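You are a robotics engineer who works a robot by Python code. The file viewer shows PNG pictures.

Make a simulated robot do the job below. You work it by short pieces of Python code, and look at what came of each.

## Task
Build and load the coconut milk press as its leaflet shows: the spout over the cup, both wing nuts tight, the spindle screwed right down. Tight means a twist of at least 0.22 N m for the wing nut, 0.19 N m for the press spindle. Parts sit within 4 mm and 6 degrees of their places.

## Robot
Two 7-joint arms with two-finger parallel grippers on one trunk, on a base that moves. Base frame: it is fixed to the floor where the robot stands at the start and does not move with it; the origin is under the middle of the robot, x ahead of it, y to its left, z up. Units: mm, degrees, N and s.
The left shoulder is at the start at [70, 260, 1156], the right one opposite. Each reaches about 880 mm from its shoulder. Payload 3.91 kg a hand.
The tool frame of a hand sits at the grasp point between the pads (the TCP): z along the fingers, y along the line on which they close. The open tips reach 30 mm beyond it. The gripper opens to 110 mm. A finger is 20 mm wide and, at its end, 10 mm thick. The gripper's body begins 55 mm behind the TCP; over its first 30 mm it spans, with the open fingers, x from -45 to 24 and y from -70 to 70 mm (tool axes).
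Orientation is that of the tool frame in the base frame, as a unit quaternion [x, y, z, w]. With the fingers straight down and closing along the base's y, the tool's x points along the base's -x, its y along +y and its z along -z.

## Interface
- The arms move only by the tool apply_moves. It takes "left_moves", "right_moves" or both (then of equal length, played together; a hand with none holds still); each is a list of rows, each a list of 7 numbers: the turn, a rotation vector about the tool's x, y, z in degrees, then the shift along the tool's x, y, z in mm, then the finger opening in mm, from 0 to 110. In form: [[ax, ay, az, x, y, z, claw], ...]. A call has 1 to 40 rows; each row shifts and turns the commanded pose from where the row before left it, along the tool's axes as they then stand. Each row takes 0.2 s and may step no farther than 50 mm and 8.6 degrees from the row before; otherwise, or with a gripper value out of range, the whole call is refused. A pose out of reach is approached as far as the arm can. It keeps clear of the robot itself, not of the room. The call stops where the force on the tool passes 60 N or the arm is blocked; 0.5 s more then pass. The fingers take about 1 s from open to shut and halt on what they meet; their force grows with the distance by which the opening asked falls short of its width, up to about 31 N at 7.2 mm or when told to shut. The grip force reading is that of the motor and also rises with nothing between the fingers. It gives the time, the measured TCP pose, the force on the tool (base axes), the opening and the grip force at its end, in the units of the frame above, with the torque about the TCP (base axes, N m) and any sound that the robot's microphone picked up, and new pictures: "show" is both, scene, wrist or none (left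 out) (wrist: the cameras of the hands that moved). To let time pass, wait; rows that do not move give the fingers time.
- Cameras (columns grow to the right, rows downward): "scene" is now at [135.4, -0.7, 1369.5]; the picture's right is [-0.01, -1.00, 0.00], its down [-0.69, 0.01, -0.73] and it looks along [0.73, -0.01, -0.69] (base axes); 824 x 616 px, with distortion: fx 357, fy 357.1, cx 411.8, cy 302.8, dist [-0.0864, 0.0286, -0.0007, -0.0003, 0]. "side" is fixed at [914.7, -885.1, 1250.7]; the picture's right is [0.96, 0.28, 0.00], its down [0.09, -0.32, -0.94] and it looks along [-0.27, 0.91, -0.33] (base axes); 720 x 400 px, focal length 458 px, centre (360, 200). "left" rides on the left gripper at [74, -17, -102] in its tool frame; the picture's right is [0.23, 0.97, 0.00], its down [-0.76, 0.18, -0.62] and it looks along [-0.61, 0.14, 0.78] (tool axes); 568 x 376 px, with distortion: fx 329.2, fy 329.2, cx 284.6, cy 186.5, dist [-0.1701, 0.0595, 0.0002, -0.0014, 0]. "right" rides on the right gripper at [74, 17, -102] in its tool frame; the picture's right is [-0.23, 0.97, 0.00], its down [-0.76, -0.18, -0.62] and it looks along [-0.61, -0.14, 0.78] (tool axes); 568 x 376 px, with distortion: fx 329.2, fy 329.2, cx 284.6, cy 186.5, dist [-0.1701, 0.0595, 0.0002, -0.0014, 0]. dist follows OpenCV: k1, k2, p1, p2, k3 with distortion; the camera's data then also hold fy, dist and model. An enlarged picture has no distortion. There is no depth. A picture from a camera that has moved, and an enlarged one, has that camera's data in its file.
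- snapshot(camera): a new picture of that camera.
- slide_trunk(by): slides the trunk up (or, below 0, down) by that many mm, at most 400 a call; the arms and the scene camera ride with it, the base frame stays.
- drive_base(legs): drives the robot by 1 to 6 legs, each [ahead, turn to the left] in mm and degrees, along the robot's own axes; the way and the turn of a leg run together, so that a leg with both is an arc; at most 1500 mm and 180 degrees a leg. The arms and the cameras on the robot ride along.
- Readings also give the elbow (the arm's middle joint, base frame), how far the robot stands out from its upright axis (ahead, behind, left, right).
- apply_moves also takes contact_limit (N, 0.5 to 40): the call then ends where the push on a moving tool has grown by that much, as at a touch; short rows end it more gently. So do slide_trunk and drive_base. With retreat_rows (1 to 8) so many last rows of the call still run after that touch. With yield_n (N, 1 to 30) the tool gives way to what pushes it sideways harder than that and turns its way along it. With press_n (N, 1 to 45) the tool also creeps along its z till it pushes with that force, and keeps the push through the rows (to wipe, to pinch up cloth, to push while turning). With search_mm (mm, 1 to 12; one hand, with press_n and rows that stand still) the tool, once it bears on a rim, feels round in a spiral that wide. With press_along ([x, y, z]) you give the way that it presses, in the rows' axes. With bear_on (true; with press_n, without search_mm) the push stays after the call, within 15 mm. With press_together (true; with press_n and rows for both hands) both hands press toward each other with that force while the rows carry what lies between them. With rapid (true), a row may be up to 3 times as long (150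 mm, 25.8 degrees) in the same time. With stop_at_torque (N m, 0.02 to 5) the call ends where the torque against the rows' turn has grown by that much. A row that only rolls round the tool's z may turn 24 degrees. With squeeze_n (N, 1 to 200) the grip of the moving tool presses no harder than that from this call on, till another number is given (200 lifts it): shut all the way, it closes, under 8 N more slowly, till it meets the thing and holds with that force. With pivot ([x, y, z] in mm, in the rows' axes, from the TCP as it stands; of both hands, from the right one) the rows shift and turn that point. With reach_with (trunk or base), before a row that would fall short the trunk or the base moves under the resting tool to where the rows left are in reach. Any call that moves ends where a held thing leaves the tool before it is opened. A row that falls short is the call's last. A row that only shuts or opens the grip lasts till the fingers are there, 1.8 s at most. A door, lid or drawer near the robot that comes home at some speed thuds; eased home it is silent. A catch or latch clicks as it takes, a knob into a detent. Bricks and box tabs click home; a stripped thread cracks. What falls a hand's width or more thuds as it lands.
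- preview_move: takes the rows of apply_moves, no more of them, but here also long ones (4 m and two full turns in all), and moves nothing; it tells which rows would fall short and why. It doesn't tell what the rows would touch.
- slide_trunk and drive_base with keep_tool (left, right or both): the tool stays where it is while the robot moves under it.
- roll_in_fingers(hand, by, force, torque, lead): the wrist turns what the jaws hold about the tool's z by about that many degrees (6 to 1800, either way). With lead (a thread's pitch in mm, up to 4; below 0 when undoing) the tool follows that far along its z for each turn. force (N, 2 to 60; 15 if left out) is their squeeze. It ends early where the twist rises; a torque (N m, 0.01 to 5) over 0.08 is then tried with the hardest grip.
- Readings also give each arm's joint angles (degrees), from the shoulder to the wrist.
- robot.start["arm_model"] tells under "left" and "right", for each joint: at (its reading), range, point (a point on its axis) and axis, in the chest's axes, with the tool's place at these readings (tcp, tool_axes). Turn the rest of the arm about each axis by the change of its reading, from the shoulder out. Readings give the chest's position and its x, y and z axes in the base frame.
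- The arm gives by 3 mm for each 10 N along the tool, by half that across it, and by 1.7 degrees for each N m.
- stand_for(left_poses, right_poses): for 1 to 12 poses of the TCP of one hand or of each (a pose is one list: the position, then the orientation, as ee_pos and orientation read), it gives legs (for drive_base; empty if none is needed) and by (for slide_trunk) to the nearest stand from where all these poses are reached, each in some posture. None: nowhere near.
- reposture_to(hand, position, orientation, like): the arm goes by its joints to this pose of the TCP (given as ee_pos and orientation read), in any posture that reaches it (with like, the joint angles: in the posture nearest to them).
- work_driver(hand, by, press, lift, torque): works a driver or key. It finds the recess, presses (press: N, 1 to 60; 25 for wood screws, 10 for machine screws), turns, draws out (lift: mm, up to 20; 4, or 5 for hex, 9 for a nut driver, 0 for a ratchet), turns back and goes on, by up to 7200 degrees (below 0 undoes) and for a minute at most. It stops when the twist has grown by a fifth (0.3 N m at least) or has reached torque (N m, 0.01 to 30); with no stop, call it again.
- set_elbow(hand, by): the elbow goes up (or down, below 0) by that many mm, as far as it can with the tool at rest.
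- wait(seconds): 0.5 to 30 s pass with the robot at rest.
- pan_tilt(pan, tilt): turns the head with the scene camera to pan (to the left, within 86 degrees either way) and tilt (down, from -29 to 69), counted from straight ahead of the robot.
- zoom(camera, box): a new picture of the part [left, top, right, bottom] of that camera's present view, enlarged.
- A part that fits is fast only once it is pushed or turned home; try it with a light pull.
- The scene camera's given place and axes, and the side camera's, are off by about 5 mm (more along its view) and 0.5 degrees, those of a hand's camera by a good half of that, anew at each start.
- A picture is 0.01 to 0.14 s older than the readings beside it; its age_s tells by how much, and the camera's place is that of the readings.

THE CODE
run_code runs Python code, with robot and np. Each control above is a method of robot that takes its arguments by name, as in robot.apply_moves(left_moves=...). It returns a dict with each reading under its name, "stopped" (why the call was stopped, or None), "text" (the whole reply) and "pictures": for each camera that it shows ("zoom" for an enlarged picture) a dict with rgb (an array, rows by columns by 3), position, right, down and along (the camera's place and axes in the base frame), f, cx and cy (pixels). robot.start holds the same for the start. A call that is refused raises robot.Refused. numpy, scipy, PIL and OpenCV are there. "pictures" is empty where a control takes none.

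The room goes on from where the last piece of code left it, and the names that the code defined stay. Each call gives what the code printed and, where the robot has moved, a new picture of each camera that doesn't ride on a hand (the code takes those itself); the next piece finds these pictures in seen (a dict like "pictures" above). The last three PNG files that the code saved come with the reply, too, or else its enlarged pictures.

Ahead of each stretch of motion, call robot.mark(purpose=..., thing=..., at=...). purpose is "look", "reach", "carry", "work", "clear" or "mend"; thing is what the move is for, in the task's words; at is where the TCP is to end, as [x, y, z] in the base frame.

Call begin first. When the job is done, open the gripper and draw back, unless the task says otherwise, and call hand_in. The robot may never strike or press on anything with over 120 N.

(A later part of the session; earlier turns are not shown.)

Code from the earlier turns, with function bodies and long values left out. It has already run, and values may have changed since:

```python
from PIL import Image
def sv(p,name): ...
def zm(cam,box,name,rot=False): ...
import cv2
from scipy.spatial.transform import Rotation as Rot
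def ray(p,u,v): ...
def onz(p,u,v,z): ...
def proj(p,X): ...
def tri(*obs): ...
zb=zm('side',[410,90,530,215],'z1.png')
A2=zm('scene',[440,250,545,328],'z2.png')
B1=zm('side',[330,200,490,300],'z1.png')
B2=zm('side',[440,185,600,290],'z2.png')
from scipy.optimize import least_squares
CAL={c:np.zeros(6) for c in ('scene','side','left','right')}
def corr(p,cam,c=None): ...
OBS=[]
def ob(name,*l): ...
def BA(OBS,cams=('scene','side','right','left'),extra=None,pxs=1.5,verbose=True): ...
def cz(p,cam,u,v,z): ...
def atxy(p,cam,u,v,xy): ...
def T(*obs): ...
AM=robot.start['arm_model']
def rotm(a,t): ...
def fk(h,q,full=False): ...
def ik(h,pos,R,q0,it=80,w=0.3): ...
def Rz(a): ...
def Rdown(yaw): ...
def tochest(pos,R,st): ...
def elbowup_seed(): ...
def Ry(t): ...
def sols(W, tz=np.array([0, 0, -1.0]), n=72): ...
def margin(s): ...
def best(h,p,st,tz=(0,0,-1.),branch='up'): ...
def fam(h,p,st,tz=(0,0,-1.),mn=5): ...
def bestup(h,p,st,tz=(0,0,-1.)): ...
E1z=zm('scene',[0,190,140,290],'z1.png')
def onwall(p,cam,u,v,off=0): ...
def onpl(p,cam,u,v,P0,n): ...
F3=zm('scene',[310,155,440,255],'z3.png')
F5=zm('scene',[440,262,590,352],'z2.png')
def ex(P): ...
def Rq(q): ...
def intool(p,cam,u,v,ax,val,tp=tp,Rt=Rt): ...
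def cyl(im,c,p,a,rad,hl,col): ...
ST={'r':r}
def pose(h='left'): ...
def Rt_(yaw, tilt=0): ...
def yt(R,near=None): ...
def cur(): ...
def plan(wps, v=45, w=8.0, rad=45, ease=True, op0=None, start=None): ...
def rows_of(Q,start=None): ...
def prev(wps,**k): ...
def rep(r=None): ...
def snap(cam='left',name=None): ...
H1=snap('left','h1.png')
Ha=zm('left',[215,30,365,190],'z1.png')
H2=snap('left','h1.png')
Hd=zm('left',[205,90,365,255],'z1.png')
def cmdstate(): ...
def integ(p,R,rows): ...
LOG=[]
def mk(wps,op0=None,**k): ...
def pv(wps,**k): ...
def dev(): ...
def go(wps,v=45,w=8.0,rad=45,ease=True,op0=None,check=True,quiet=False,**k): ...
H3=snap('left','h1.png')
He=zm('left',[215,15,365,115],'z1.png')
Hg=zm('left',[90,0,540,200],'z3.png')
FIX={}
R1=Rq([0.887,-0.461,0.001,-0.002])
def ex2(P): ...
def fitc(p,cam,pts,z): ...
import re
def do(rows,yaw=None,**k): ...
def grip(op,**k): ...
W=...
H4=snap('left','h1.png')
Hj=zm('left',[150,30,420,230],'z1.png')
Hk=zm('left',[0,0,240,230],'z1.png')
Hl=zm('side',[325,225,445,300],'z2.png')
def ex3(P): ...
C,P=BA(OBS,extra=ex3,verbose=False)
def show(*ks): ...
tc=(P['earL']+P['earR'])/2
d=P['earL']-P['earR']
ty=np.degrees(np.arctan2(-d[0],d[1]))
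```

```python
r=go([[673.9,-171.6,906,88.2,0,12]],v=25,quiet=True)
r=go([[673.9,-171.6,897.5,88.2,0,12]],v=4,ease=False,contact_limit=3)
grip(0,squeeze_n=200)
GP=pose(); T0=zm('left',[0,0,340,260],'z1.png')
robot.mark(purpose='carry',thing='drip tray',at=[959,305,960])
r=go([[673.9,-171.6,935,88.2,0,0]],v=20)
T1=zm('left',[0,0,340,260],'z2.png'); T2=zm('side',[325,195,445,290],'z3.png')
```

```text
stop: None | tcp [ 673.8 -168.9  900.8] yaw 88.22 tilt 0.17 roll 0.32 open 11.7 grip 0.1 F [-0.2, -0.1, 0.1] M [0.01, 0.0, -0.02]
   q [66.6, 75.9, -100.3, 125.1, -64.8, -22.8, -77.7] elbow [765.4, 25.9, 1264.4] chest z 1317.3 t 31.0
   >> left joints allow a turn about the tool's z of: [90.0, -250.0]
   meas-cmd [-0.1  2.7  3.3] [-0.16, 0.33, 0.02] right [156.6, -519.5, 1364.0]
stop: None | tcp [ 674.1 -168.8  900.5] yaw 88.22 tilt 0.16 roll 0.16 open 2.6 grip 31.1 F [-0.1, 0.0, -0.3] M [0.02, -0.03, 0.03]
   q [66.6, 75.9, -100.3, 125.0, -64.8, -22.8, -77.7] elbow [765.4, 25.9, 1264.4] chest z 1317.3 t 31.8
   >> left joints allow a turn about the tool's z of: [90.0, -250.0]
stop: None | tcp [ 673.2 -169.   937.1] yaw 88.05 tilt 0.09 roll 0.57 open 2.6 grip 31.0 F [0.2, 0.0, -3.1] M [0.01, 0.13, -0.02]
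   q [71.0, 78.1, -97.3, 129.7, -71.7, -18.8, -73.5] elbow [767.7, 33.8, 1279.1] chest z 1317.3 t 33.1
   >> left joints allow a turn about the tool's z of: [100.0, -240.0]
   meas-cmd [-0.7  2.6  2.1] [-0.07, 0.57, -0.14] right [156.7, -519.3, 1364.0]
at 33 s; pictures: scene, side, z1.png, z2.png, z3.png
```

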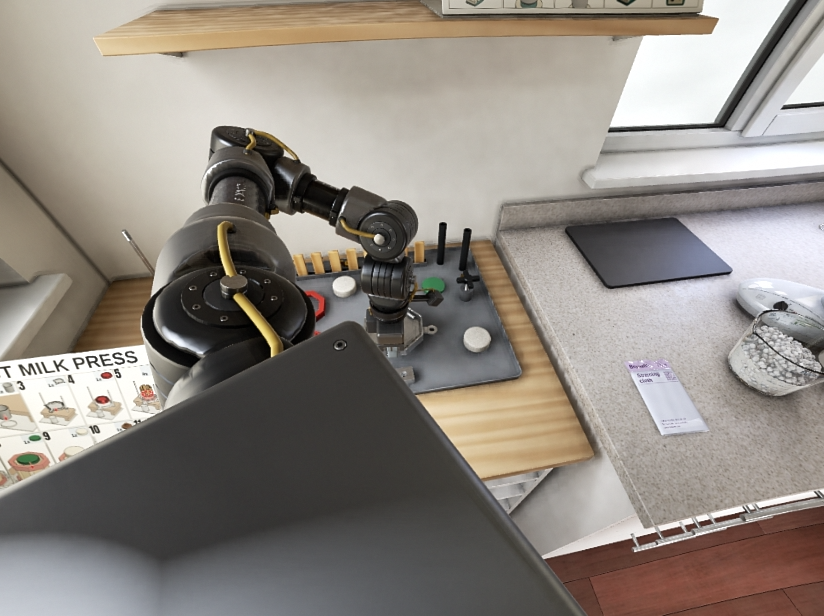

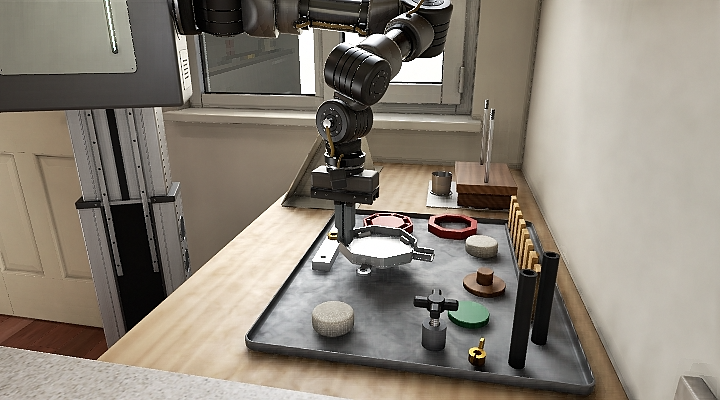

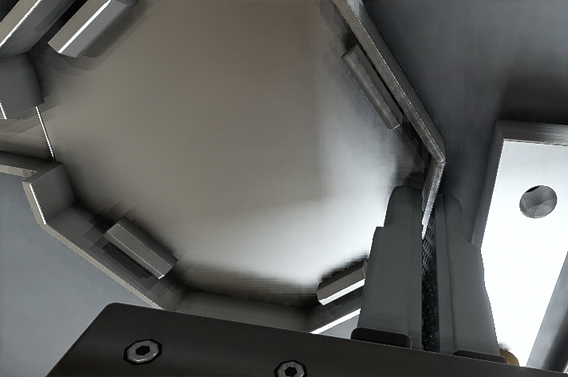

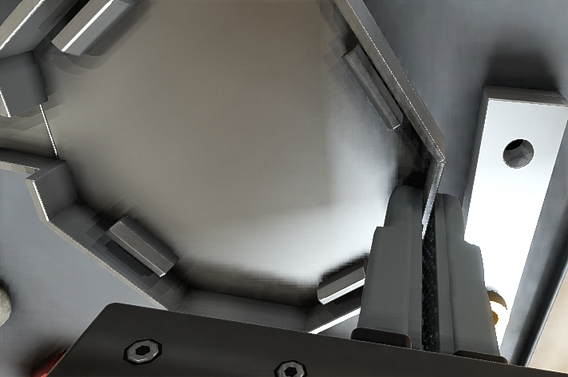

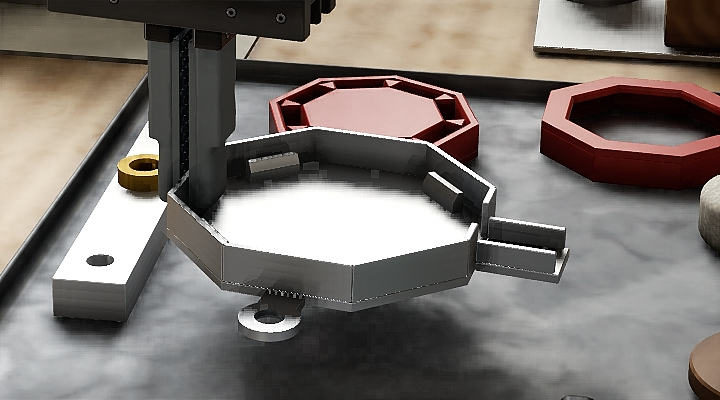

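```python
for t,c,m,q in LOG: print(t,c[0],m[0]-c[0],np.round(np.degrees(Rot.from_matrix(m[1]@c[1].T).as_rotvec()),2).tolist())
# tray model (own frame: x to the spout, origin on the ear line at the ears' top)
a=63.5;b=a*np.tan(np.pi/8)
TRM={'C1':(-a,-b,15.4),'C2':(-a,b,15.4),'C3':(-b,a,15.4),'C4':(b,a,15.4),'C5':(a,b,15.4),'C6':(a,-b,15.4),'C7':(b,-a,15.4),'C8':(-b,-a,15.4),'eL':(0,85,0),'eR':(0,-85,0)}
def fitpose(model,obs,p0,R0,prior=None):
    cs=[corr(p,c) for n,c,p,u,v in obs]
    def f(x):
        R=Rot.from_rotvec(np.radians(x[3:])).as_matrix()@R0; r=[]
        for (n,c,p,u,v),q in zip(obs,cs):
            X=p0+x[:3]+R@np.array(model[n],float); r+=list((proj(q,X)[0]-(u,v))*np.linalg.norm(X-q['position'])/q['f'])
        if prior is not None: r+=list(0.3*x/np.array(prior))
        return np.array(r)
    s=least_squares(f,np.zeros(6)); x=s.x
    print('  res mm',np.round(np.linalg.norm(s.fun[:2*len(obs)].reshape(-1,2),axis=1),2).tolist(),'delta',np.round(x,2).tolist())
    return p0+x[:3],Rot.from_rotvec(np.radians(x[3:])).as_matrix()@R0
tp,Rt=pose()
o0=[('C1','left',T0,446,160),('C3','left',T0,311,333),('C5','left',T0,42,226)]
o1=[('C1','left',T1,446,160),('C3','left',T1,311,333),('C5','left',T1,46,223),('C1','side',T2,167,194),('C3','side',T2,311,127),('C4','side',T2,425,141),('C5','side',T2,496,189),('C7','side',T2,353,265),('C8','side',T2,221,245),('eR','side',T2,269,316)]
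pa,Ra=fitpose(TRM,o0,tc,Rz(ty),prior=[3,3,.3,.1,.1,2]); print(pa,GP[1].T@(pa-GP[0]))
pb,Rb=fitpose(TRM,o1,tc+[0,0,36],Rz(ty),prior=[9,9,9,5,5,5]); print(pb,Rt.T@(pb-tp))
```

```text
22.3 [786. 286. 970.] [ 0.5 -0.3 -1.3] [0.22, 0.13, -0.16]
23.4 [788.8 285.8 926. ] [-1.4 -0.7 -1.6] [0.22, 0.13, -0.16]
24.6 [789.  285.2 917.9] [0. 0. 0.] [0.0, 0.0, 0.0]
25.1 [788.8 285.8 917.9] [ 0.3 -0.4 -0.3] [-0.36, 0.33, -0.04]
29.1 [ 673.4 -171.3  935. ] [0.  0.5 1.3] [-0.32, 0.33, -0.08]
30.0 [ 673.9 -171.6  906. ] [-2.   2.4  0.9] [-0.16, 0.33, 0.02]
31.0 [ 673.9 -171.6  897.5] [-0.1  2.7  3.3] [-0.16, 0.33, 0.02]
31.8 [ 673.9 -171.6  897.5] [0.2 2.8 3. ] [-0.16, 0.16, 0.02]
33.1 [ 673.9 -171.6  935. ] [-0.7  2.6  2.1] [-0.07, 0.57, -0.14]
  res mm [1.17, 1.98, 0.77] delta [-2.69, -1.57, -0.1, -0.16, -0.12, 0.57]
[ 733.7 -175.   867.1] [  4.2 -59.9  33.2]
  res mm [0.83, 2.05, 0.23, 0.52, 0.52, 1.17, 1.75, 0.31, 0.6, 0.42] delta [-2.0, 2.05, -0.87, -0.33, 1.26, 0.69]
[ 734.4 -171.4  902.3] [  0.2 -61.6  34.1]
at 33 s; pictures: none, as the robot has not moved
```

```python
print(cz(Hj,'left',411.5,140.5,880.6),cz(T0,'left',538,201.5,880.6),cz(T1,'left',518.5,154,880.6),P['barHR'])
print(cz(Hj,'left',369,66,880.6),cz(T0,'left',502,138,880.6),cz(T1,'left',487,98,880.6),P['barC2'])
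print(cz(Hj,'left',302,91,882.6),cz(T0,'left',446,160,882.6),P['trC1'])
def overlay(p,cam,polys,name,scale=2,pts=None):
    im=cv2.resize(p['rgb'],None,fx=scale,fy=scale,interpolation=cv2.INTER_CUBIC); c=corr(p,cam)
    cols=[(0,255,0),(255,0,255),(0,200,255),(255,255,0),(255,80,0)]
    for i,L in enumerate(polys):
        uv=(proj(c,L)+0.5)*scale-0.5; cv2.polylines(im,[np.round(uv*16).astype(np.int32)],False,cols[i%5],1,cv2.LINE_AA,4)
    Image.fromarray(im).save(name)
def circ(c,r,R=np.eye(3),n=48):
    t=np.linspace(0,2*np.pi,n+1); return np.array(c)+(R@np.stack([r*np.cos(t),r*np.sin(t),0*t])).T
def fingers(tp,Rt,op):
    L=[]
    for s in (-1,1):
        L.append(np.array([tp+Rt@[x,s*(op/2+y),z] for x,y,z in [(10,0,-30),(10,0,30),(-10,0,30),(-10,10,30),(10,10,30),(10,0,30)]]))
    return L
T3=zm('side',[325,205,385,255],'z3.png')
overlay(T3,'side',fingers(tp,Rt,2.6),'z1.png',1.5)
overlay(T1,'left',fingers(tp,Rt,2.6)+[np.array([pb+Rb@TRM['C%d'%(i%8+1)] for i in range(9)])],'z2.png',2)
```

```text
[ 637.8 -188.6  880.6] [ 636.  -189.5  880.6] [ 636.7 -187.1  880.6] [ 637.7 -188.7  880.8]
[ 655.7 -206.3  880.6] [ 654.4 -207.9  880.6] [ 655.2 -205.4  880.6] [ 655.7 -206.8  880.6]
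[ 671.9 -197.   882.6] [ 669.7 -198.7  882.6] [ 672.  -197.1  882.6]
at 33 s; pictures: z3.png, z1.png, z2.png
```

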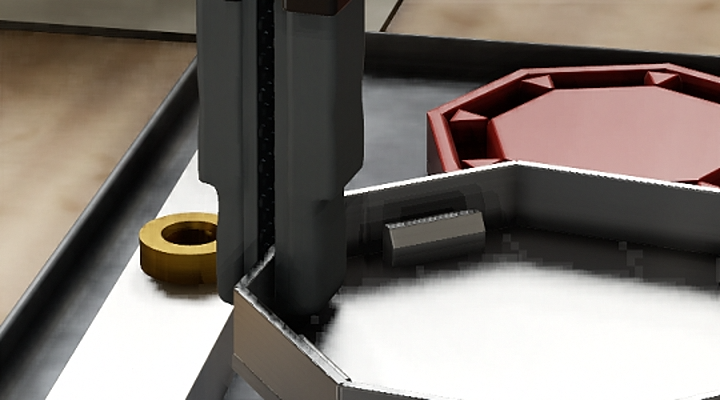

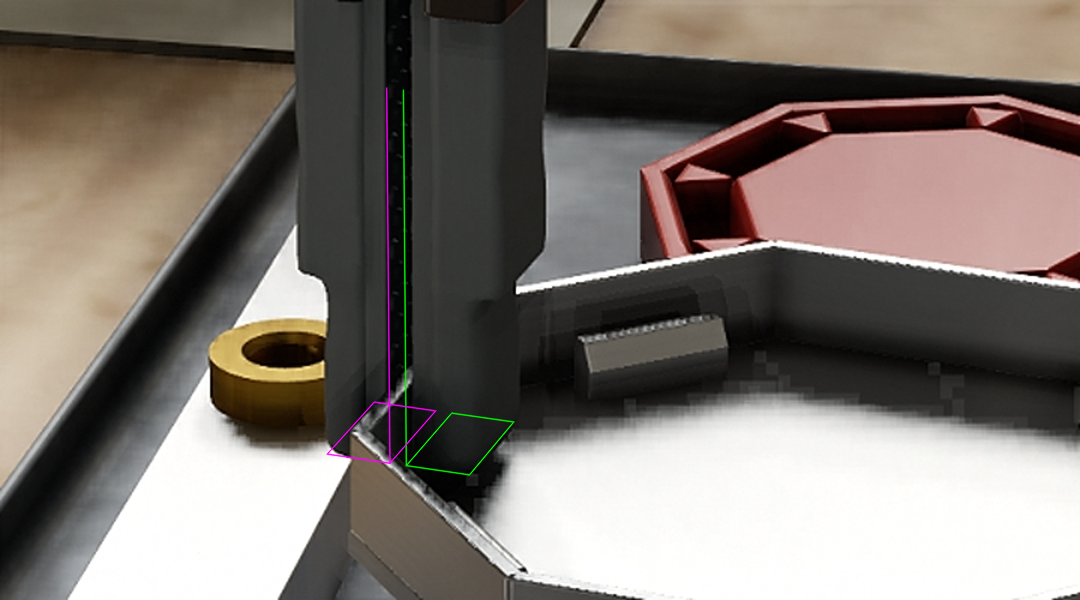

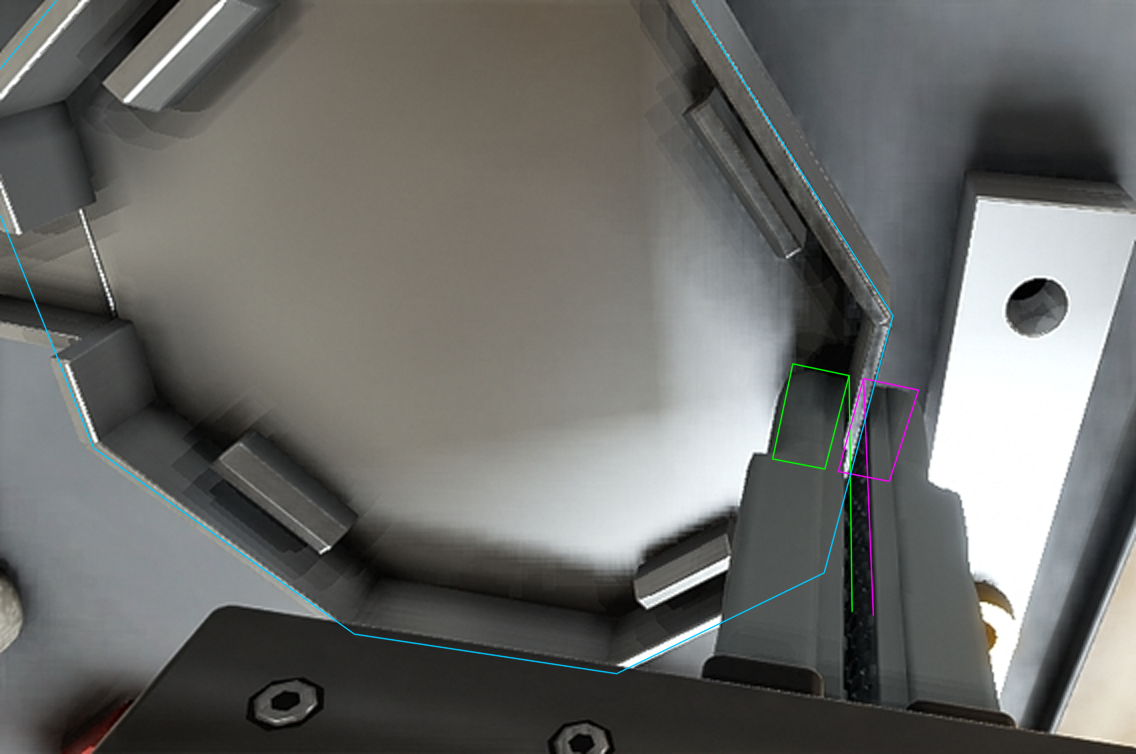

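```python
def mount(p,tp,Rt):
    R=np.stack([p['right'],p['down'],p['along']],1)
    return np.round(Rt.T@(p['position']-tp),2).tolist(),np.round(Rot.from_matrix(Rt.T@R).as_rotvec(degrees=True),2).tolist()
print(mount(Hj,*LOG[4][2]));print(mount(T0,*LOG[7][2]));print(mount(T1,*LOG[8][2]));print(mount(H3,*LOG[0][2]))
print([np.round(T1[k],5).tolist() for k in ('position','right','down','along')])
for i in range(3):
    p=snap('left'); print(np.round(p['position'],2).tolist(),np.round(p['along'],4).tolist(),p['age_s'])
print(robot.preview_move(left_moves=[[0,0,0,0,0,0,0]])['text'])
for t,c,m,q in LOG:
    pf,Rf=fk('left',q); pf=Rz(-59.7)@pf+[140.3,-132.5,1317]; print(t,pf-c[0],pf-m[0],np.round(np.degrees(Rot.from_matrix(Rz(-59.7)@Rf@m[1].T).as_rotvec()),2))
```

```text
([72.15, -17.96, -102.39], [-32.56, -26.0, 73.71])
([74.91, -16.54, -103.43], [-32.57, -25.89, 73.93])
([70.85, -18.39, -103.07], [-32.48, -25.74, 73.78])
([73.26, -18.74, -103.06], [-32.59, -26.05, 73.52])
[[690.2, -240.3, 1040.1], [-0.9809, -0.1941, 0.0105], [-0.1455, 0.7686, 0.623], [-0.129, 0.6096, -0.7821]]
[690.2, -240.3, 1040.1] [-0.129, 0.6096, -0.7821] 0.038
[690.2, -240.3, 1040.1] [-0.129, 0.6096, -0.7821] 0.038
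[690.2, -240.3, 1040.1] [-0.129, 0.6096, -0.7821] 0.038
every row is in reach
22.3 [ 1.  -0.1  1.8] [0.5 0.2 3.1] [0.1 0.1 0.1]
23.4 [-0.  -0.5 -0.4] [1.4 0.2 1.2] [0.1 0.1 0.1]
24.6 [-0.2  1.   1.6] [-0.2  1.   1.6] [0.1 0.1 0.1]
25.1 [ 0.2 -0.3  1. ] [-0.1  0.1  1.3] [ 0.   0.  -0.1]
29.1 [0.4 1.1 0.4] [ 0.4  0.6 -0.9] [ 0.1 -0.  -0.1]
30.0 [-0.7  1.3  0.9] [ 1.3 -1.1  0. ] [-0.1  0.1 -0.1]
31.0 [0.2 2.2 2.4] [ 0.3 -0.5 -0.9] [ 0.  -0.1 -0.1]
31.8 [0.8 2.2 2.3] [ 0.6 -0.6 -0.7] [ 0.1  0.1 -0. ]
33.1 [0.6 3.1 1.8] [ 1.3  0.5 -0.3] [ 0.  -0.1  0.1]
at 33 s; pictures: scene, side
```

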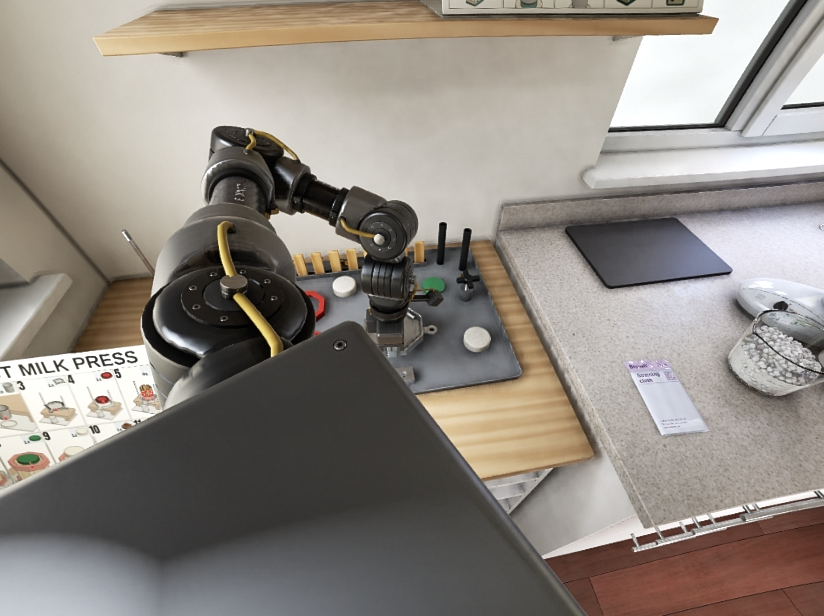

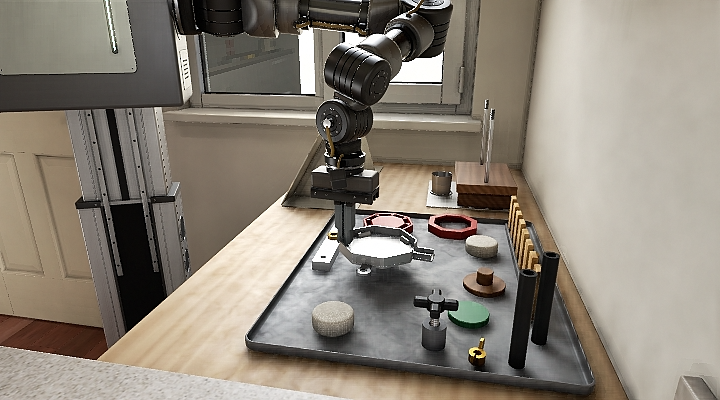

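```python
MP=np.array([74.,-17,-102])
MR=Rot.from_rotvec([-32.55,-25.92,73.73],degrees=True).as_matrix()
CH=np.array([140.3,-132.5,1316.6]);HD=-59.7
def fkw(q):
    pf,Rf=fk('left',q); return Rz(HD)@pf+CH,Rz(HD)@Rf
for p,i,uv,uv2 in ((Hj,4,(411.5,140.5),(369,66)),(T0,7,(538,201.5),(502,138)),(T1,8,(518.5,154),(487,98))):
    t,c,m,q=LOG[i]; Rc=np.stack([p['right'],p['down'],p['along']],1)@MR.T
    out=[]
    for pos in (p['position'],m[0]+Rc@MP,fkw(q)[0]+Rc@MP,c[0]+Rc@MP):
        pp_=dict(p);pp_['position']=pos; out.append(((cz(pp_,'left',*uv,880.6)-P['barHR'])[:2]+(cz(pp_,'left',*uv2,880.6)-P['barC2'])[:2])/2)
    print(out)
```

```text
[array([0.1, 0.3]), array([-0.9, -1.8]), array([-0.2, -1.6]), array([-0.6, -2.7])]
[array([-1.5, -0.9]), array([-0.6, -0.6]), array([ 0.4, -1.7]), array([ 0.3, -4.7])]
[array([-0.7,  1.5]), array([-1.9, -1.6]), array([-0.4, -1.3]), array([-0.6, -4.8])]
at 33 s; pictures: none, as the robot has not moved
```

```python
SMP=[([105.3,57.1,-127.0,97.1,-65.3,5.2,-46.8],np.array([791.7,-317.1,996.1]),.6),([92.8,55.8,-125.1,91.8,-57.0,0.6,-49.5],np.array([790,-312.3,915.3]),.6)]
for i in (0,1,2,4,5,6,8): SMP.append((LOG[i][3],LOG[i][2][0],.6))
def feat(q):
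    p,R,pts,ax=fk('left',q,True); return np.r_[p,pts[3]*0.7,(R[:,2])*100]
def bias(q):
    X=np.array([feat(s[0]) for s in SMP]); Y=np.array([s[1]-fkw(s[0])[0] for s in SMP]); n=np.array([s[2] for s in SMP])
    k=lambda A,B:1.3**2*np.exp(-((A[:,None]-B[None])**2).sum(-1)/2/260**2)+0.3**2*np.exp(-((A[:,None]-B[None])**2).sum(-1)/2/60**2)+1.0
    return (k(feat(q)[None],X)@np.linalg.solve(k(X,X)+np.diag(n**2),Y))[0]
def addsmp(q,pos,s):
    for qq,pp_,ss in SMP[-4:]:
        if ss==s and np.abs(np.array(qq)-q).max()<0.6: return
    SMP.append((list(q),np.array(pos,float),s))
def bestpose(r=None):
    r=r or ST['r']; q=r['left_joint angles']; addsmp(q,r['left_ee_pos'],.6)
    p,R=fkw(q); Rm=Rq(r['left_orientation'])
    return p+bias(q),Rot.from_matrix([R,Rm,Rm]).mean().as_matrix()
HP=[]
def repose(p,q=None,Rm=None):
    # give a hand picture the blended pose
    if q is None: q=ST['r']['left_joint angles']; Rm=Rq(ST['r']['left_orientation'])
    if 'q' not in p:
        p['q']=list(q); p['pos0']=np.array(p['position']); R0=np.stack([p['right'],p['down'],p['along']],1); U,_,Vt=np.linalg.svd(R0); p['R0']=U@Vt; p['Rm']=Rm; HP.append(p)
        addsmp(q,p['pos0']-p['R0']@MR.T@MP,1.1)
    pf,Rf=fkw(p['q']); R=Rot.from_matrix([p['R0']@MR.T,Rf]+([p['Rm']] if p['Rm'] is not None else [])).mean().as_matrix()
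    p['tp']=pf+bias(p['q']); p['Rt']=R; p['position']=p['tp']+R@MP; Rc=R@MR; p['right'],p['down'],p['along']=Rc.T
    return p
for p in (H1,Ha): repose(p,SMP[0][0],R1)
for p in (H2,Hd): repose(p,[92.8,55.7,-125.0,91.8,-57.0,0.7,-49.5])
for ps,i in (((H3,He,Hg),0),((H4,Hj,Hk),4),((T0,),7),((T1,),8)):
    for p in ps: repose(p,LOG[i][3],LOG[i][2][1])
for p in HP: repose(p)
FIX['tipA']=Ha['tp']+R1@[-10,-40,30]; FIX['tipB']=Ha['tp']+R1@[10,-40,30]
ob('barHR',('left',T0,538,201.5),('left',T1,518.5,154)); ob('barC2',('left',T0,502,138),('left',T1,487,98))
C,P=BA(OBS,extra=ex3,verbose=False); CAL.update(C)
for k in C: print(k,np.round(C[k],2).tolist())
show('earL','earR','barHR','barC2','cupTop','trC1','rodN','rodF','tipA','tipB','plFL','plFR','blkFR')
J1=zm('scene',[70,0,210,100],'z1.png')
```

```text
scene [-8.27, -0.94, 1.97, 0.63, -0.05, -0.1]
side [0.12, -0.35, -1.26, -0.09, -0.1, 0.28]
right [-1.51, 1.42, -0.13, -0.11, -0.17, 0.0]
left [0.18, -2.62, -4.15, -0.08, 0.11, 0.01]
earL [739.4 -87.7 867.7] [[0.3, -0.6], [-0.2, 0.8], [0.2, 0.3], [-0.4, 0.3]]
earR [ 734.  -258.2  867.7] [[1.2, 1.0], [-0.0, -0.4], [1.1, -0.7], [0.4, -0.9], [-1.2, 1.2], [-3.0, -0.8], [-0.4, -2.0]]
barHR [ 638.  -188.1  881.3] [[-0.3, -0.1], [0.6, 0.2], [-0.2, -0.2], [-0.1, 0.3], [-0.0, 0.8], [0.5, 0.7], [1.5, -0.3], [-0.3, -1.2]]
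barC2 [ 656.1 -206.2  881.1] [[-1.4, -1.5], [-0.4, -1.7], [-0.6, -0.3], [-1.3, -1.0], [-0.2, -1.1], [2.1, -0.0], [0.4, -0.8]]
cupTop [ 792.9 -315.3  915.1] [[1.3, 0.0], [1.0, 2.8], [0.2, -0.9], [-1.2, 5.6], [0.8, 0.6]]
trC1 [ 672.3 -196.6  883.1] [[-0.5, 0.0], [0.2, 0.9], [0.3, -0.3], [0.0, -0.6]]
rodN [ 906.8  213.8 1100.6] [[0.3, -0.2], [0.4, -0.8], [-0.1, 0.0]]
rodF [ 888.7  382.9 1100.6] [[-0.2, 0.8], [0.7, -0.0]]
tipA [ 820.3 -285.4  966.6] [[-0.6, -0.5], [-0.6, 0.9]]
tipB [ 831.6 -301.3  966.5] [[-1.0, -0.1], [-0.2, -0.0], [0.1, 0.0]]
plFL [746.2 392.8 865.1] [[0.2, -0.6], [-0.5, -0.4]]
plFR [769.9 174.  865.1] [[0.4, -1.5], [-0.9, -0.4]]
blkFR [839.3 180.6 924.8] [[0.9, -0.1], [1.3, -1.2], [-1.2, 1.5], [1.2, 0.1]]
at 33 s; pictures: z1.png
```

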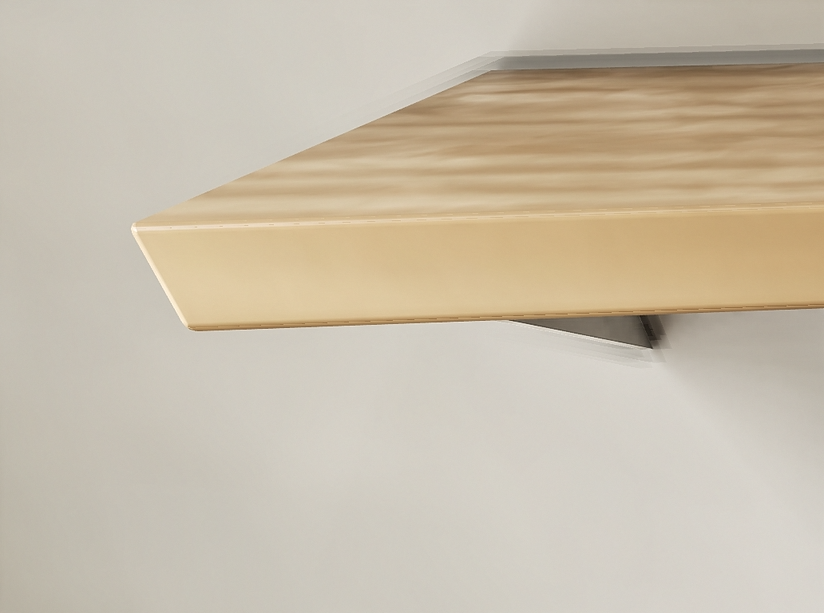

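```python
print(T(('scene',J1,131,225),('scene',E1z,120,199)),T(('scene',J1,189,330),('scene',E1z,138,278)),T(('scene',J1,653,348),('scene',E1z,455,420)))
print(onwall(J1,'scene',490,70))
print('wall',[cz(B2,'side',*uv,860) for uv in [(400,20),(490,220),(580,398)]],cz(zb,'side',525,256,860),cz(F3,'scene',670,373,860),cz(F3,'scene',10,322,860))
```

```text
(array([ 808. ,  183.4, 1438.4]), array([0.4, 0.4])) (array([ 807.2,  183.1, 1419.7]), array([0.4, 0.4])) (array([1039.5,  191.7, 1370.2]), array([0.2, 0.2]))
[1037.4  204.4 1439.3]
wall [array([1023.7,  390.5,  860. ]), array([1051.3,   40.5,  860. ]), array([1070.2, -146.2,  860. ])] [1007.8  601.   860. ] [1039.5  202.3  860. ] [1010.1  555.5  860. ]
at 33 s; pictures: none, as the robot has not moved
```

```python
def sim(Q,q0=None,gain=0.25,thr=0.7,sub=3):
    q=np.array(ST['r']['left_joint angles'] if q0 is None else q0,float); lo,hi=np.array(AM['left']['range']).T; mid=(lo+hi)/2; hw=(hi-lo)/2; out=[]
    p0,R0=fkw(q)
    for s in Q:
        p1,R1_=s[:3],Rt_(s[3],s[4]); rv=Rot.from_matrix(R1_@R0.T).as_rotvec()
        for j in range(1,sub+1):
            pos=Rz(HD).T@(p0+(p1-p0)*j/sub-CH); R=Rz(HD).T@Rot.from_rotvec(rv*j/sub).as_matrix()@R0
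            for it in range(3):
                p,Rt,pts,axs=fk('left',q,True)
                e=np.r_[pos-p,200*Rot.from_matrix(R@Rt.T).as_rotvec()]; J=np.r_[np.cross(axs,p-pts).T,200*axs.T]
                Jp=J.T@np.linalg.inv(J@J.T+4*np.eye(6)); x=(q-mid)/hw
                g=-gain*np.sign(x)*np.maximum(np.abs(x)-thr,0)/hw*100*(it==0)
                q=np.clip(q+np.degrees(Jp@e+(np.eye(7)-np.linalg.pinv(J)@J)@g),lo,hi)
        out.append(q.copy()); p0,R0=p1,R1_
    return np.array(out)
WN=Rz(4.9)
def dbox(X,c0,R,lo_,hi_):
    Y=(X-c0)@R; return np.linalg.norm(np.maximum(np.maximum(lo_-Y,Y-hi_),0),axis=-1)
def clear(q,ch=None):
    p,R,pts,ax=fk('left',q,True); Wd=lambda X:X@Rz(HD).T+(CH if ch is None else ch); pts=Wd(pts); t=np.linspace(0,1,9)[:,None]; axw=ax@Rz(HD).T
    S=[(pts[1]+(pts[3]-pts[1])*t,48),(pts[3]+axw[3]*20*(2*t-1),50),(pts[3]+(pts[4]-pts[3])*t,38),(pts[4]+axw[4]*18*(2*t-1),44),(pts[5]+axw[5]*16*(2*t-1),42),(pts[6][None],44)]
    o={}
    for X,rad in S:
        dd={'shelf':dbox(X,np.array([807.5,183,1420]),WN,np.array([0,-1200,0]),np.array([235,0,19])),
            'bracket':np.min([dbox(X,np.array([807.5,183,1420]),WN,np.array([45+185*f,-18,-6-45*(f+.2)]),np.array([235,-6,0])) for f in (0,.2,.4,.6,.8)],0),
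            'leaflet':dbox(X,np.array([569,97,1122]),WN,np.array([-60,0,-100]),np.array([5,440,0])),
            'wall':(1056-X[:,0]-0.086*X[:,1])}
        for k,v in dd.items(): o[k]=min(o.get(k,999),v.min()-rad)
    return o
def chk(wps,q0=None,every=0,**k):
    Q=mk(wps,**k); qs=sim(Q,q0); cl=[clear(q) for q in qs]
    print({kk:(int(min(c[kk] for c in cl)),int(np.argmin([c[kk] for c in cl]))) for kk in cl[0]},'end q',np.round(qs[-1]),'maxerr %.1f'%max(np.linalg.norm(fkw(q)[0]-s[:3]) for q,s in zip(qs,Q)))
    if every:
        for i in range(0,len(Q),every): print(i,np.round(Q[i,:5]),np.round(qs[i]),{a:int(b) for a,b in cl[i].items()})
    return qs
# test the emulation on the moves made so far
Q=plan([[790,-312,975,127,0,0],[765,0,975,150,0,0],[762,220,975,178,0,0],[786,286,970,186,0,0]],rad=[35,80,40],start=[790.6,-312.9,915.9,125,0,0])
Q2=plan([[787,286,975,186,0,72],[762,215,980,175,0,60],[755,0,975,130,0,30],[673.4,-171.3,965,88.3,0,14],[673.4,-171.3,935,88.3,0,12]],rad=[20,40,80,25],start=[788.8,285.8,917.9,186,0,0])
for g,th in ((0,0),(.1,.7),(.25,.7),(.1,.5),(.5,.8)):
    print(g,th,np.round(sim(Q,[92.8,55.7,-125.0,91.8,-57.0,0.7,-49.5],g,th)[-1]),np.round(sim(Q2,LOG[3][3],g,th)[-1]))
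print(LOG[0][3],LOG[4][3])
```

```text
0 0 [  97.  130. -105.   76.  -80.   -2.  -78.] [  75.   77. -102.  130.  -71.  -20.  -72.]
0.1 0.7 [  85.  128. -110.   79.  -67.    7.  -72.] [ 71.  77. -98. 130. -72. -20. -72.]
0.25 0.7 [  78.  127. -113.   81.  -59.   12.  -68.] [ 68.  77. -94. 130. -73. -20. -72.]
0.1 0.5 [  74.  126. -114.   82.  -55.   14.  -66.] [ 57.  77. -81. 130. -76. -20. -72.]
0.5 0.8 [  84.  128. -111.   80.  -65.    8.  -71.] [  75.   77. -103.  130.  -71.  -20.  -72.]
[79.8, 126.8, -111.7, 80.7, -61.6, 10.4, -69.0] [71.9, 77.7, -98.7, 129.7, -71.2, -19.3, -73.2]
at 33 s; pictures: none, as the robot has not moved
```

```python
sim.__defaults__=(None,0.18,0.7,3)
W1=[[690,-165,975,100,0,0],[770,-110,980,170,0,0],[795,10,985,240,0,0],[800,130,1010,272,0,0],[805,270,1090,276,0,0],[825,300,1150,276,0,0],[960,302,1152,276,0,0]]
print(pv(W1,rad=[25,60,60,60,40,30])); chk(W1,every=2,rad=[25,60,60,60,40,30])
print(pv(W1+[[960,302,960,276,0,0]],rad=[25,60,60,60,40,30,5])); chk(W1+[[960,302,960,276,0,0]],rad=[25,60,60,60,40,30,5]);
```

```text
32 rows: every row is in reach
{'shelf': (-9, 29), 'bracket': (-9, 30), 'leaflet': (150, 12), 'wall': (13, 31)} end q [ -0. 103. -80.  24. -43.  76.  26.] maxerr 0.0
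0 [ 680. -169.  950.   93.    0.] [ 74.  79. -97. 131. -74. -17. -68.] {'shelf': 78, 'bracket': 142, 'leaflet': 158, 'wall': 234}
2 [ 700. -158.  974.  108.    0.] [ 79.  83. -97. 130. -77. -13. -56.] {'shelf': 67, 'bracket': 121, 'leaflet': 158, 'wall': 239}
4 [ 718. -146.  977.  124.    0.] [ 80.  86. -98. 127. -76. -11. -45.] {'shelf': 65, 'bracket': 111, 'leaflet': 156, 'wall': 243}
6 [ 736. -133.  978.  140.    0.] [ 81.  88. -98. 124. -76. -10. -35.] {'shelf': 65, 'bracket': 104, 'leaflet': 154, 'wall': 248}
8 [ 752. -118.  979.  156.    0.] [ 81.  90. -98. 122. -75.  -9. -24.] {'shelf': 66, 'bracket': 100, 'leaflet': 152, 'wall': 241}
10 [ 765. -100.  980.  172.    0.] [ 81.  93. -98. 119. -75.  -8. -13.] {'shelf': 68, 'bracket': 99, 'leaflet': 150, 'wall': 227}
12 [775. -78. 981. 188.   0.] [ 80.  96. -97. 118. -74.  -7.  -2.] {'shelf': 71, 'bracket': 100, 'leaflet': 150, 'wall': 216}
14 [782. -52. 982. 204.   0.] [ 78. 100. -96. 116. -73.  -6.   9.] {'shelf': 76, 'bracket': 106, 'leaflet': 150, 'wall': 208}
16 [788. -24. 984. 219.   0.] [ 76. 103. -96. 115. -72.  -5.  19.] {'shelf': 81, 'bracket': 114, 'leaflet': 153, 'wall': 202}
18 [793.  10. 987. 235.   0.] [ 74. 108. -95. 113. -70.  -3.  29.] {'shelf': 91, 'bracket': 127, 'leaflet': 158, 'wall': 197}
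20 [797.  53. 994. 251.   0.] [ 72. 113. -95. 110. -68.  -1.  38.] {'shelf': 103, 'bracket': 126, 'leaflet': 164, 'wall': 193}
22 [ 799.  119. 1011.  267.    0.] [ 69. 120. -94. 105. -66.   4.  43.] {'shelf': 94, 'bracket': 95, 'leaflet': 172, 'wall': 192}
24 [ 802.  199. 1050.  274.    0.] [ 64. 126. -92.  97. -66.  12.  37.] {'shelf': 58, 'bracket': 57, 'leaflet': 184, 'wall': 181}
26 [ 809.  272. 1100.  276.    0.] [ 56. 130. -89.  84. -65.  23.  26.] {'shelf': 36, 'bracket': 47, 'leaflet': 197, 'wall': 167}
28 [ 862.  301. 1151.  276.    0.] [ 40. 123. -84.  63. -66.  39.  16.] {'shelf': 16, 'bracket': 15, 'leaflet': 202, 'wall': 110}
30 [ 942.  302. 1152.  276.    0.] [  8. 107. -80.  31. -53.  68.  17.] {'shelf': -2, 'bracket': -9, 'leaflet': 190, 'wall': 30}
36 rows: every row is in reach
{'shelf': (-16, 29), 'bracket': (-1, 29), 'leaflet': (95, 35), 'wall': (13, 31)} end q [ -8.  81. -76.  11. -17.  69.  48.] maxerr 0.0
at 33 s; pictures: scene, side
```

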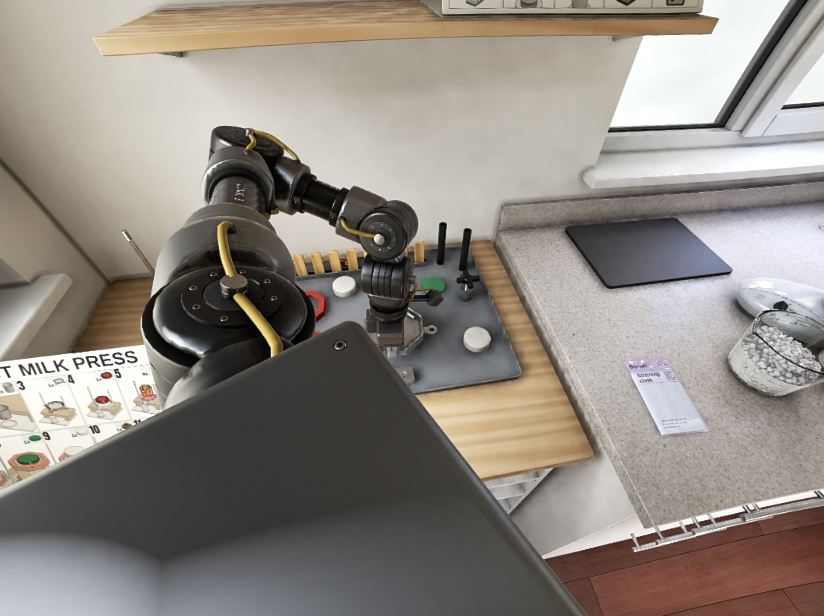

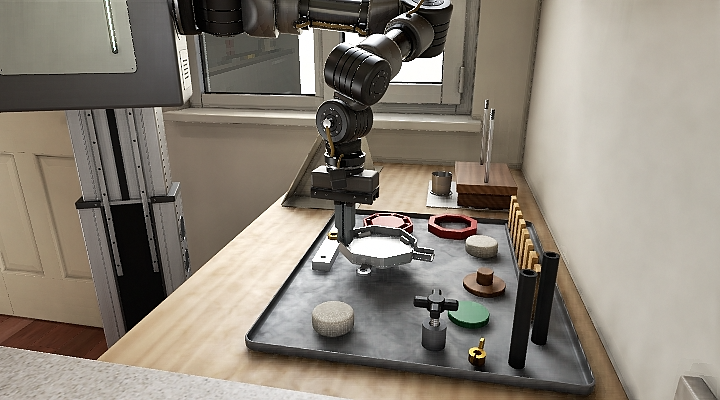

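```python
def scan(p,zs_=(1200,1240,1280,1316),tz=(0,0,-1.)):
    for zc_ in zs_:
        st=(CH[0],CH[1],HD,zc_); s,m,E=fam('left',p,st,tz,mn=0); k=(s[:,5]>-70)&(s[:,2]<0); s,m,E=s[k],m[k],E[k]
        if not len(s): print(p,zc_,'none'); continue
        o=np.argsort(s[:,4]); o=o[np.unique(np.linspace(0,len(o)-1,6).astype(int))]; out=[]
        for i in o:
            c=clear(list(s[i])+[0],np.array([CH[0],CH[1],zc_])); out.append((int(s[i,4]),int(m[i]),int(min(c['shelf'],c['bracket'])),int(c['leaflet'])))
        print(p,zc_,out)
print('(j5, margin, shelf, leaflet)')
for p in [(960,302,1146),(960,302,960),(907,214,1120),(889,383,1120),(898,298,1175),(898,298,1135),(898,298,1060),(935,302,1030)]: scan(p)
```

```text
(j5, margin, shelf, leaflet)
(960, 302, 1146) 1200 [(-25, 9, 17, 97), (-19, 12, 21, 100), (-8, 16, 31, 102), (3, 17, 42, 101), (14, 15, 53, 98), (25, 8, 62, 90)]
(960, 302, 1146) 1240 [(-36, 8, 9, 124), (-26, 17, 14, 132), (-8, 22, 22, 135), (3, 23, 26, 135), (20, 19, 37, 130), (37, 8, 62, 116)]
(960, 302, 1146) 1280 [(-42, 8, 5, 152), (-26, 21, 7, 164), (-8, 26, 7, 167), (9, 26, 12, 167), (27, 21, 26, 161), (43, 7, 55, 145)]
(960, 302, 1146) 1316 [(-43, 11, 4, 181), (-26, 23, -1, 191), (-8, 27, -3, 195), (9, 27, 1, 195), (27, 22, 12, 189), (43, 10, 38, 175)]
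(960, 302, 960) 1200 [(-42, 9, 147, 50), (-26, 21, 142, 64), (-8, 26, 134, 71), (9, 26, 137, 70), (27, 21, 151, 61), (43, 0, 185, 37)]
(960, 302, 960) 1240 [(-36, 9, 146, 72), (-26, 18, 134, 83), (-14, 22, 126, 89), (3, 23, 126, 91), (15, 22, 132, 88), (32, 6, 154, 74)]
(960, 302, 960) 1280 [(-30, 4, 148, 87), (-14, 9, 125, 104), (-8, 13, 123, 106), (-2, 13, 123, 106), (3, 10, 124, 106), (30, 4, 168, 79)]
(960, 302, 960) 1316 [(-8, 7, 138, 110), (-2, 8, 136, 112), (3, 8, 138, 111), (8, 7, 143, 108)]
(907, 214, 1120) 1200 [(-78, 5, -26, 115), (-49, 17, -15, 128), (-18, 13, -4, 136), (12, 13, -1, 139), (43, 15, 5, 138), (80, 3, 8, 129)]
(907, 214, 1120) 1240 [(-82, 1, -32, 136), (-51, 21, -21, 152), (-19, 16, -9, 162), (13, 16, -6, 165), (45, 19, -3, 164), (76, 7, -2, 156)]
(907, 214, 1120) 1280 [(-76, 7, -32, 167), (-52, 24, -26, 179), (-19, 20, -15, 189), (13, 19, -14, 191), (46, 22, -16, 190), (78, 5, -13, 182)]
(907, 214, 1120) 1316 [(-76, 7, -30, 190), (-52, 27, -29, 205), (-19, 23, -22, 215), (13, 23, -24, 217), (46, 25, -24, 216), (79, 4, -20, 206)]
(889, 383, 1120) 1200 [(-42, 8, 93, 82), (-27, 21, 80, 95), (-9, 26, 83, 99), (8, 26, 93, 98), (26, 21, 108, 92), (41, 9, 136, 78)]
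(889, 383, 1120) 1240 [(-48, 8, 81, 110), (-33, 22, 67, 124), (-16, 28, 70, 130), (8, 27, 80, 130), (26, 19, 93, 126), (48, 4, 124, 107)]
(889, 383, 1120) 1280 [(-49, 12, 63, 144), (-34, 24, 57, 156), (-16, 30, 62, 161), (2, 26, 68, 162), (21, 18, 77, 159), (43, 3, 95, 147)]
(889, 383, 1120) 1316 [(-54, 4, 63, 158), (-39, 22, 51, 180), (-22, 29, 55, 187), (-3, 25, 60, 190), (15, 18, 68, 188), (38, 2, 79, 179)]
(898, 298, 1175) 1200 [(-74, 9, -6, 103), (-54, 22, -5, 121), (-18, 16, 0, 129), (13, 16, 18, 129), (50, 21, 43, 121), (75, 7, 63, 86)]
(898, 298, 1175) 1240 [(-82, 1, -4, 131), (-57, 24, -18, 149), (-19, 18, -3, 157), (21, 19, 14, 157), (58, 25, 32, 148), (82, 1, 64, 117)]
(898, 298, 1175) 1280 [(-80, 3, -21, 169), (-53, 24, -17, 179), (-20, 20, -3, 187), (14, 21, 8, 188), (48, 25, 19, 183), (81, 2, 35, 168)]
(898, 298, 1175) 1316 [(-82, 1, -15, 195), (-54, 27, -10, 206), (-20, 23, -2, 214), (15, 24, 6, 215), (49, 28, 11, 211), (83, 0, 19, 196)]
(898, 298, 1135) 1200 [(-82, 1, 11, 97), (-57, 24, 12, 116), (-19, 18, 18, 125), (21, 19, 31, 126), (58, 25, 50, 116), (82, 1, 80, 80)]
(898, 298, 1135) 1240 [(-80, 3, 8, 133), (-53, 24, 6, 145), (-20, 20, 8, 152), (14, 21, 18, 154), (48, 25, 27, 149), (81, 2, 52, 131)]
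(898, 298, 1135) 1280 [(-82, 1, 6, 160), (-54, 27, 1, 173), (-20, 23, 2, 181), (15, 24, 10, 184), (49, 29, 14, 178), (83, 0, 29, 162)]
(898, 298, 1135) 1316 [(-83, 0, 7, 184), (-55, 28, 1, 199), (-21, 26, 0, 208), (15, 27, 6, 211), (50, 30, 5, 205), (80, 3, 10, 192)]
(898, 298, 1060) 1200 [(-82, 1, 56, 88), (-54, 27, 62, 103), (-20, 23, 60, 115), (15, 23, 61, 119), (49, 28, 67, 112), (83, 0, 91, 91)]
(898, 298, 1060) 1240 [(-83, 0, 56, 112), (-55, 28, 57, 129), (-21, 26, 49, 142), (15, 27, 48, 145), (50, 30, 52, 140), (79, 4, 69, 123)]
(898, 298, 1060) 1280 [(-83, 0, 55, 138), (-55, 28, 50, 157), (-20, 30, 40, 170), (15, 31, 35, 173), (50, 31, 39, 168), (79, 4, 57, 149)]
(898, 298, 1060) 1316 [(-81, 2, 55, 161), (-54, 29, 45, 182), (-20, 33, 33, 196), (15, 35, 26, 199), (49, 33, 29, 192), (82, 1, 53, 166)]
(935, 302, 1030) 1200 [(-64, 10, 81, 75), (-45, 29, 85, 91), (-14, 32, 87, 100), (11, 32, 88, 101), (42, 30, 103, 92), (66, 2, 146, 54)]
(935, 302, 1030) 1240 [(-64, 10, 77, 99), (-45, 29, 82, 117), (-20, 35, 75, 125), (11, 35, 72, 128), (36, 33, 82, 122), (63, 6, 120, 97)]
(935, 302, 1030) 1280 [(-63, 7, 75, 120), (-44, 28, 71, 143), (-20, 36, 63, 152), (5, 38, 59, 155), (30, 33, 66, 151), (57, 8, 98, 130)]
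(935, 302, 1030) 1316 [(-58, 11, 75, 146), (-43, 25, 63, 164), (-20, 34, 54, 176), (4, 36, 51, 179), (29, 31, 58, 174), (51, 6, 83, 155)]
at 33 s; pictures: none, as the robot has not moved
```

```python
def cylpts(p,a,rad,h0,h1,n=4):
    a=a/np.linalg.norm(a); e1=np.cross(a,[0.3,0.2,1]);e1/=np.linalg.norm(e1);e2=np.cross(a,e1);t=np.linspace(0,2*np.pi,20,endpoint=False)[:,None]
    ring=rad*(np.cos(t)*e1+np.sin(t)*e2); return np.concatenate([p+h*a+ring for h in np.linspace(h0,h1,n)])
def armpts(q,ch=None):
    p,R,pts,ax=fk('left',q,True); pts=pts@Rz(HD).T+(CH if ch is None else ch); ax=ax@Rz(HD).T
    u=pts[3]-pts[1]; f=pts[4]-pts[3]; l=pts[5]-pts[4]
    return np.concatenate([cylpts(pts[1],u,52,0,380,16),cylpts(pts[3],ax[3],48,-52,52),cylpts(pts[3],f,45,0,100,6),cylpts(pts[3],f,38,100,233,12),
        cylpts(pts[4],ax[4],38,-41,41,6),cylpts(pts[4],ax[4],12,-52,52,2),cylpts(pts[4],l,30,0,77,5),cylpts(pts[5],ax[5],36,-38,38,6),cylpts(pts[5],ax[5],12,-50,50,2),cylpts(pts[6],ax[6],43,-25,15,3)])
SH0=np.array([807.5,183,1420])
def clear(q,ch=None):
    X=armpts(q,ch); Y=(X-SH0)@WN
    zlow=-7-44*np.clip((Y[:,0]-50)/183,0,1)
    db=np.linalg.norm(np.c_[np.maximum(50-Y[:,0],0),np.maximum(np.maximum(-17-Y[:,1],Y[:,1]+6),0),np.maximum(np.maximum(zlow-Y[:,2],Y[:,2]),0)],axis=1)
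    return {'shelf':dbox(X,SH0,WN,np.array([0,-1200,0]),np.array([235,0,19])).min(),'bracket':db.min(),'leaflet':dbox(X,np.array([569,97,1122]),WN,np.array([-60,0,-100]),np.array([5,440,0])).min(),'wall':(1057-X[:,0]-0.086*X[:,1]).min()}
print(onpl(E1z,'scene',291,300,[1039.5,191.7,1370],[-0.086,1,0]))
Sx=snap('scene'); im=Sx['rgb'].copy()
for u,v in proj(corr(Sx,'scene'),armpts(ST['r']['left_joint angles'])):
    if 0<=u<824 and 0<=v<616: im[int(v),int(u)]=(0,255,0)
Image.fromarray(im).crop((120,90,480,360)).resize((1080,810),Image.BICUBIC).save('z1.png')
Sy=snap('side'); im=Sy['rgb'].copy()
for u,v in proj(corr(Sy,'side'),armpts(ST['r']['left_joint angles'])):
    if 0<=u<720 and 0<=v<400: im[int(v),int(u)]=(0,255,0)
Image.fromarray(im).crop((200,0,520,240)).resize((1120,840),Image.BICUBIC).save('z2.png')
W1=[[690,-165,975,100,0,0],[770,-110,980,170,0,0],[795,10,985,240,0,0],[800,130,1010,272,0,0],[805,300,1090,276,0,0]]
qs=chk(W1,rad=[25,60,60,60])
def chk2(q0,start,wps,zc_,every=0,**k):
    global CH
    old=CH.copy(); CH=np.array([old[0],old[1],zc_])
    try:
        Q=plan(wps,start=start,**k); p0,R0=fkw(q0)
        pre=np.array([np.r_[p0+(np.array(start[:3])-p0)*t,start[3:]] for t in np.linspace(0.2,1,5)])
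        qs=sim(np.r_[pre,Q],q0)[5:]; cl=[clear(q) for q in qs]
        print(zc_,{kk:(int(min(c[kk] for c in cl)),int(np.argmin([c[kk] for c in cl]))) for kk in cl[0]},'end q',np.round(qs[-1]),'maxerr %.1f'%max(np.linalg.norm(fkw(q)[0]-s[:3]) for q,s in zip(qs,Q)))
        if every:
            for i in range(0,len(Q),every): print(i,np.round(Q[i,:5]),np.round(qs[i]),{a:int(b) for a,b in cl[i].items()})
    finally: CH=old
    return qs
for zc_ in (1250,1210,1180):
    chk2(qs[-1],W1[-1],[[815,330,1146,276,0,0],[930,325,1146,276,0,0],[960,302,1146,276,0,0],[960,302,960,276,0,0]],zc_,rad=[30,20,1],every=2 if zc_==1210 else 0)
```

```text
[ 875.9  177.6 1413.4]
{'shelf': (62, 26), 'bracket': (74, 25), 'leaflet': (146, 12), 'wall': (175, 28)} end q [ 57. 129. -94.  80. -62.  25.  22.] maxerr 0.0
1250 {'shelf': (14, 3), 'bracket': (20, 5), 'leaflet': (64, 10), 'wall': (20, 8)} end q [  5.  88. -83.  13. -39.  70.  28.] maxerr 0.0
1210 {'shelf': (24, 2), 'bracket': (26, 4), 'leaflet': (50, 10), 'wall': (19, 5)} end q [  6.  95. -82.  21. -43.  69.  26.] maxerr 0.0
0 [ 808.  310. 1109.  276.    0.] [ 37. 135. -83.  74. -64.  43.  17.] {'shelf': 59, 'bracket': 74, 'leaflet': 122, 'wall': 170}
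2 [ 863.  328. 1146.  276.    0.] [ 20. 126. -86.  51. -61.  63.  10.] {'shelf': 24, 'bracket': 42, 'leaflet': 120, 'wall': 114}
4 [ 941.  316. 1146.  276.    0.] [  1. 110. -90.  22. -40.  88.  26.] {'shelf': 42, 'bracket': 26, 'leaflet': 100, 'wall': 38}
6 [ 960.  302. 1089.  276.    0.] [ -2. 106. -82.  23. -40.  81.  29.] {'shelf': 83, 'bracket': 57, 'leaflet': 91, 'wall': 20}
8 [ 960.  302. 1008.  276.    0.] [  3. 100. -80.  24. -43.  71.  26.] {'shelf': 128, 'bracket': 120, 'leaflet': 70, 'wall': 20}
10 [960. 302. 960. 276.   0.] [  6.  95. -82.  21. -43.  69.  26.] {'shelf': 161, 'bracket': 164, 'leaflet': 50, 'wall': 20}
1180 {'shelf': (29, 2), 'bracket': (34, 4), 'leaflet': (39, 10), 'wall': (18, 5)} end q [  7.  99. -83.  26. -41.  69.  28.] maxerr 0.0
at 33 s; pictures: z1.png, z2.png
```

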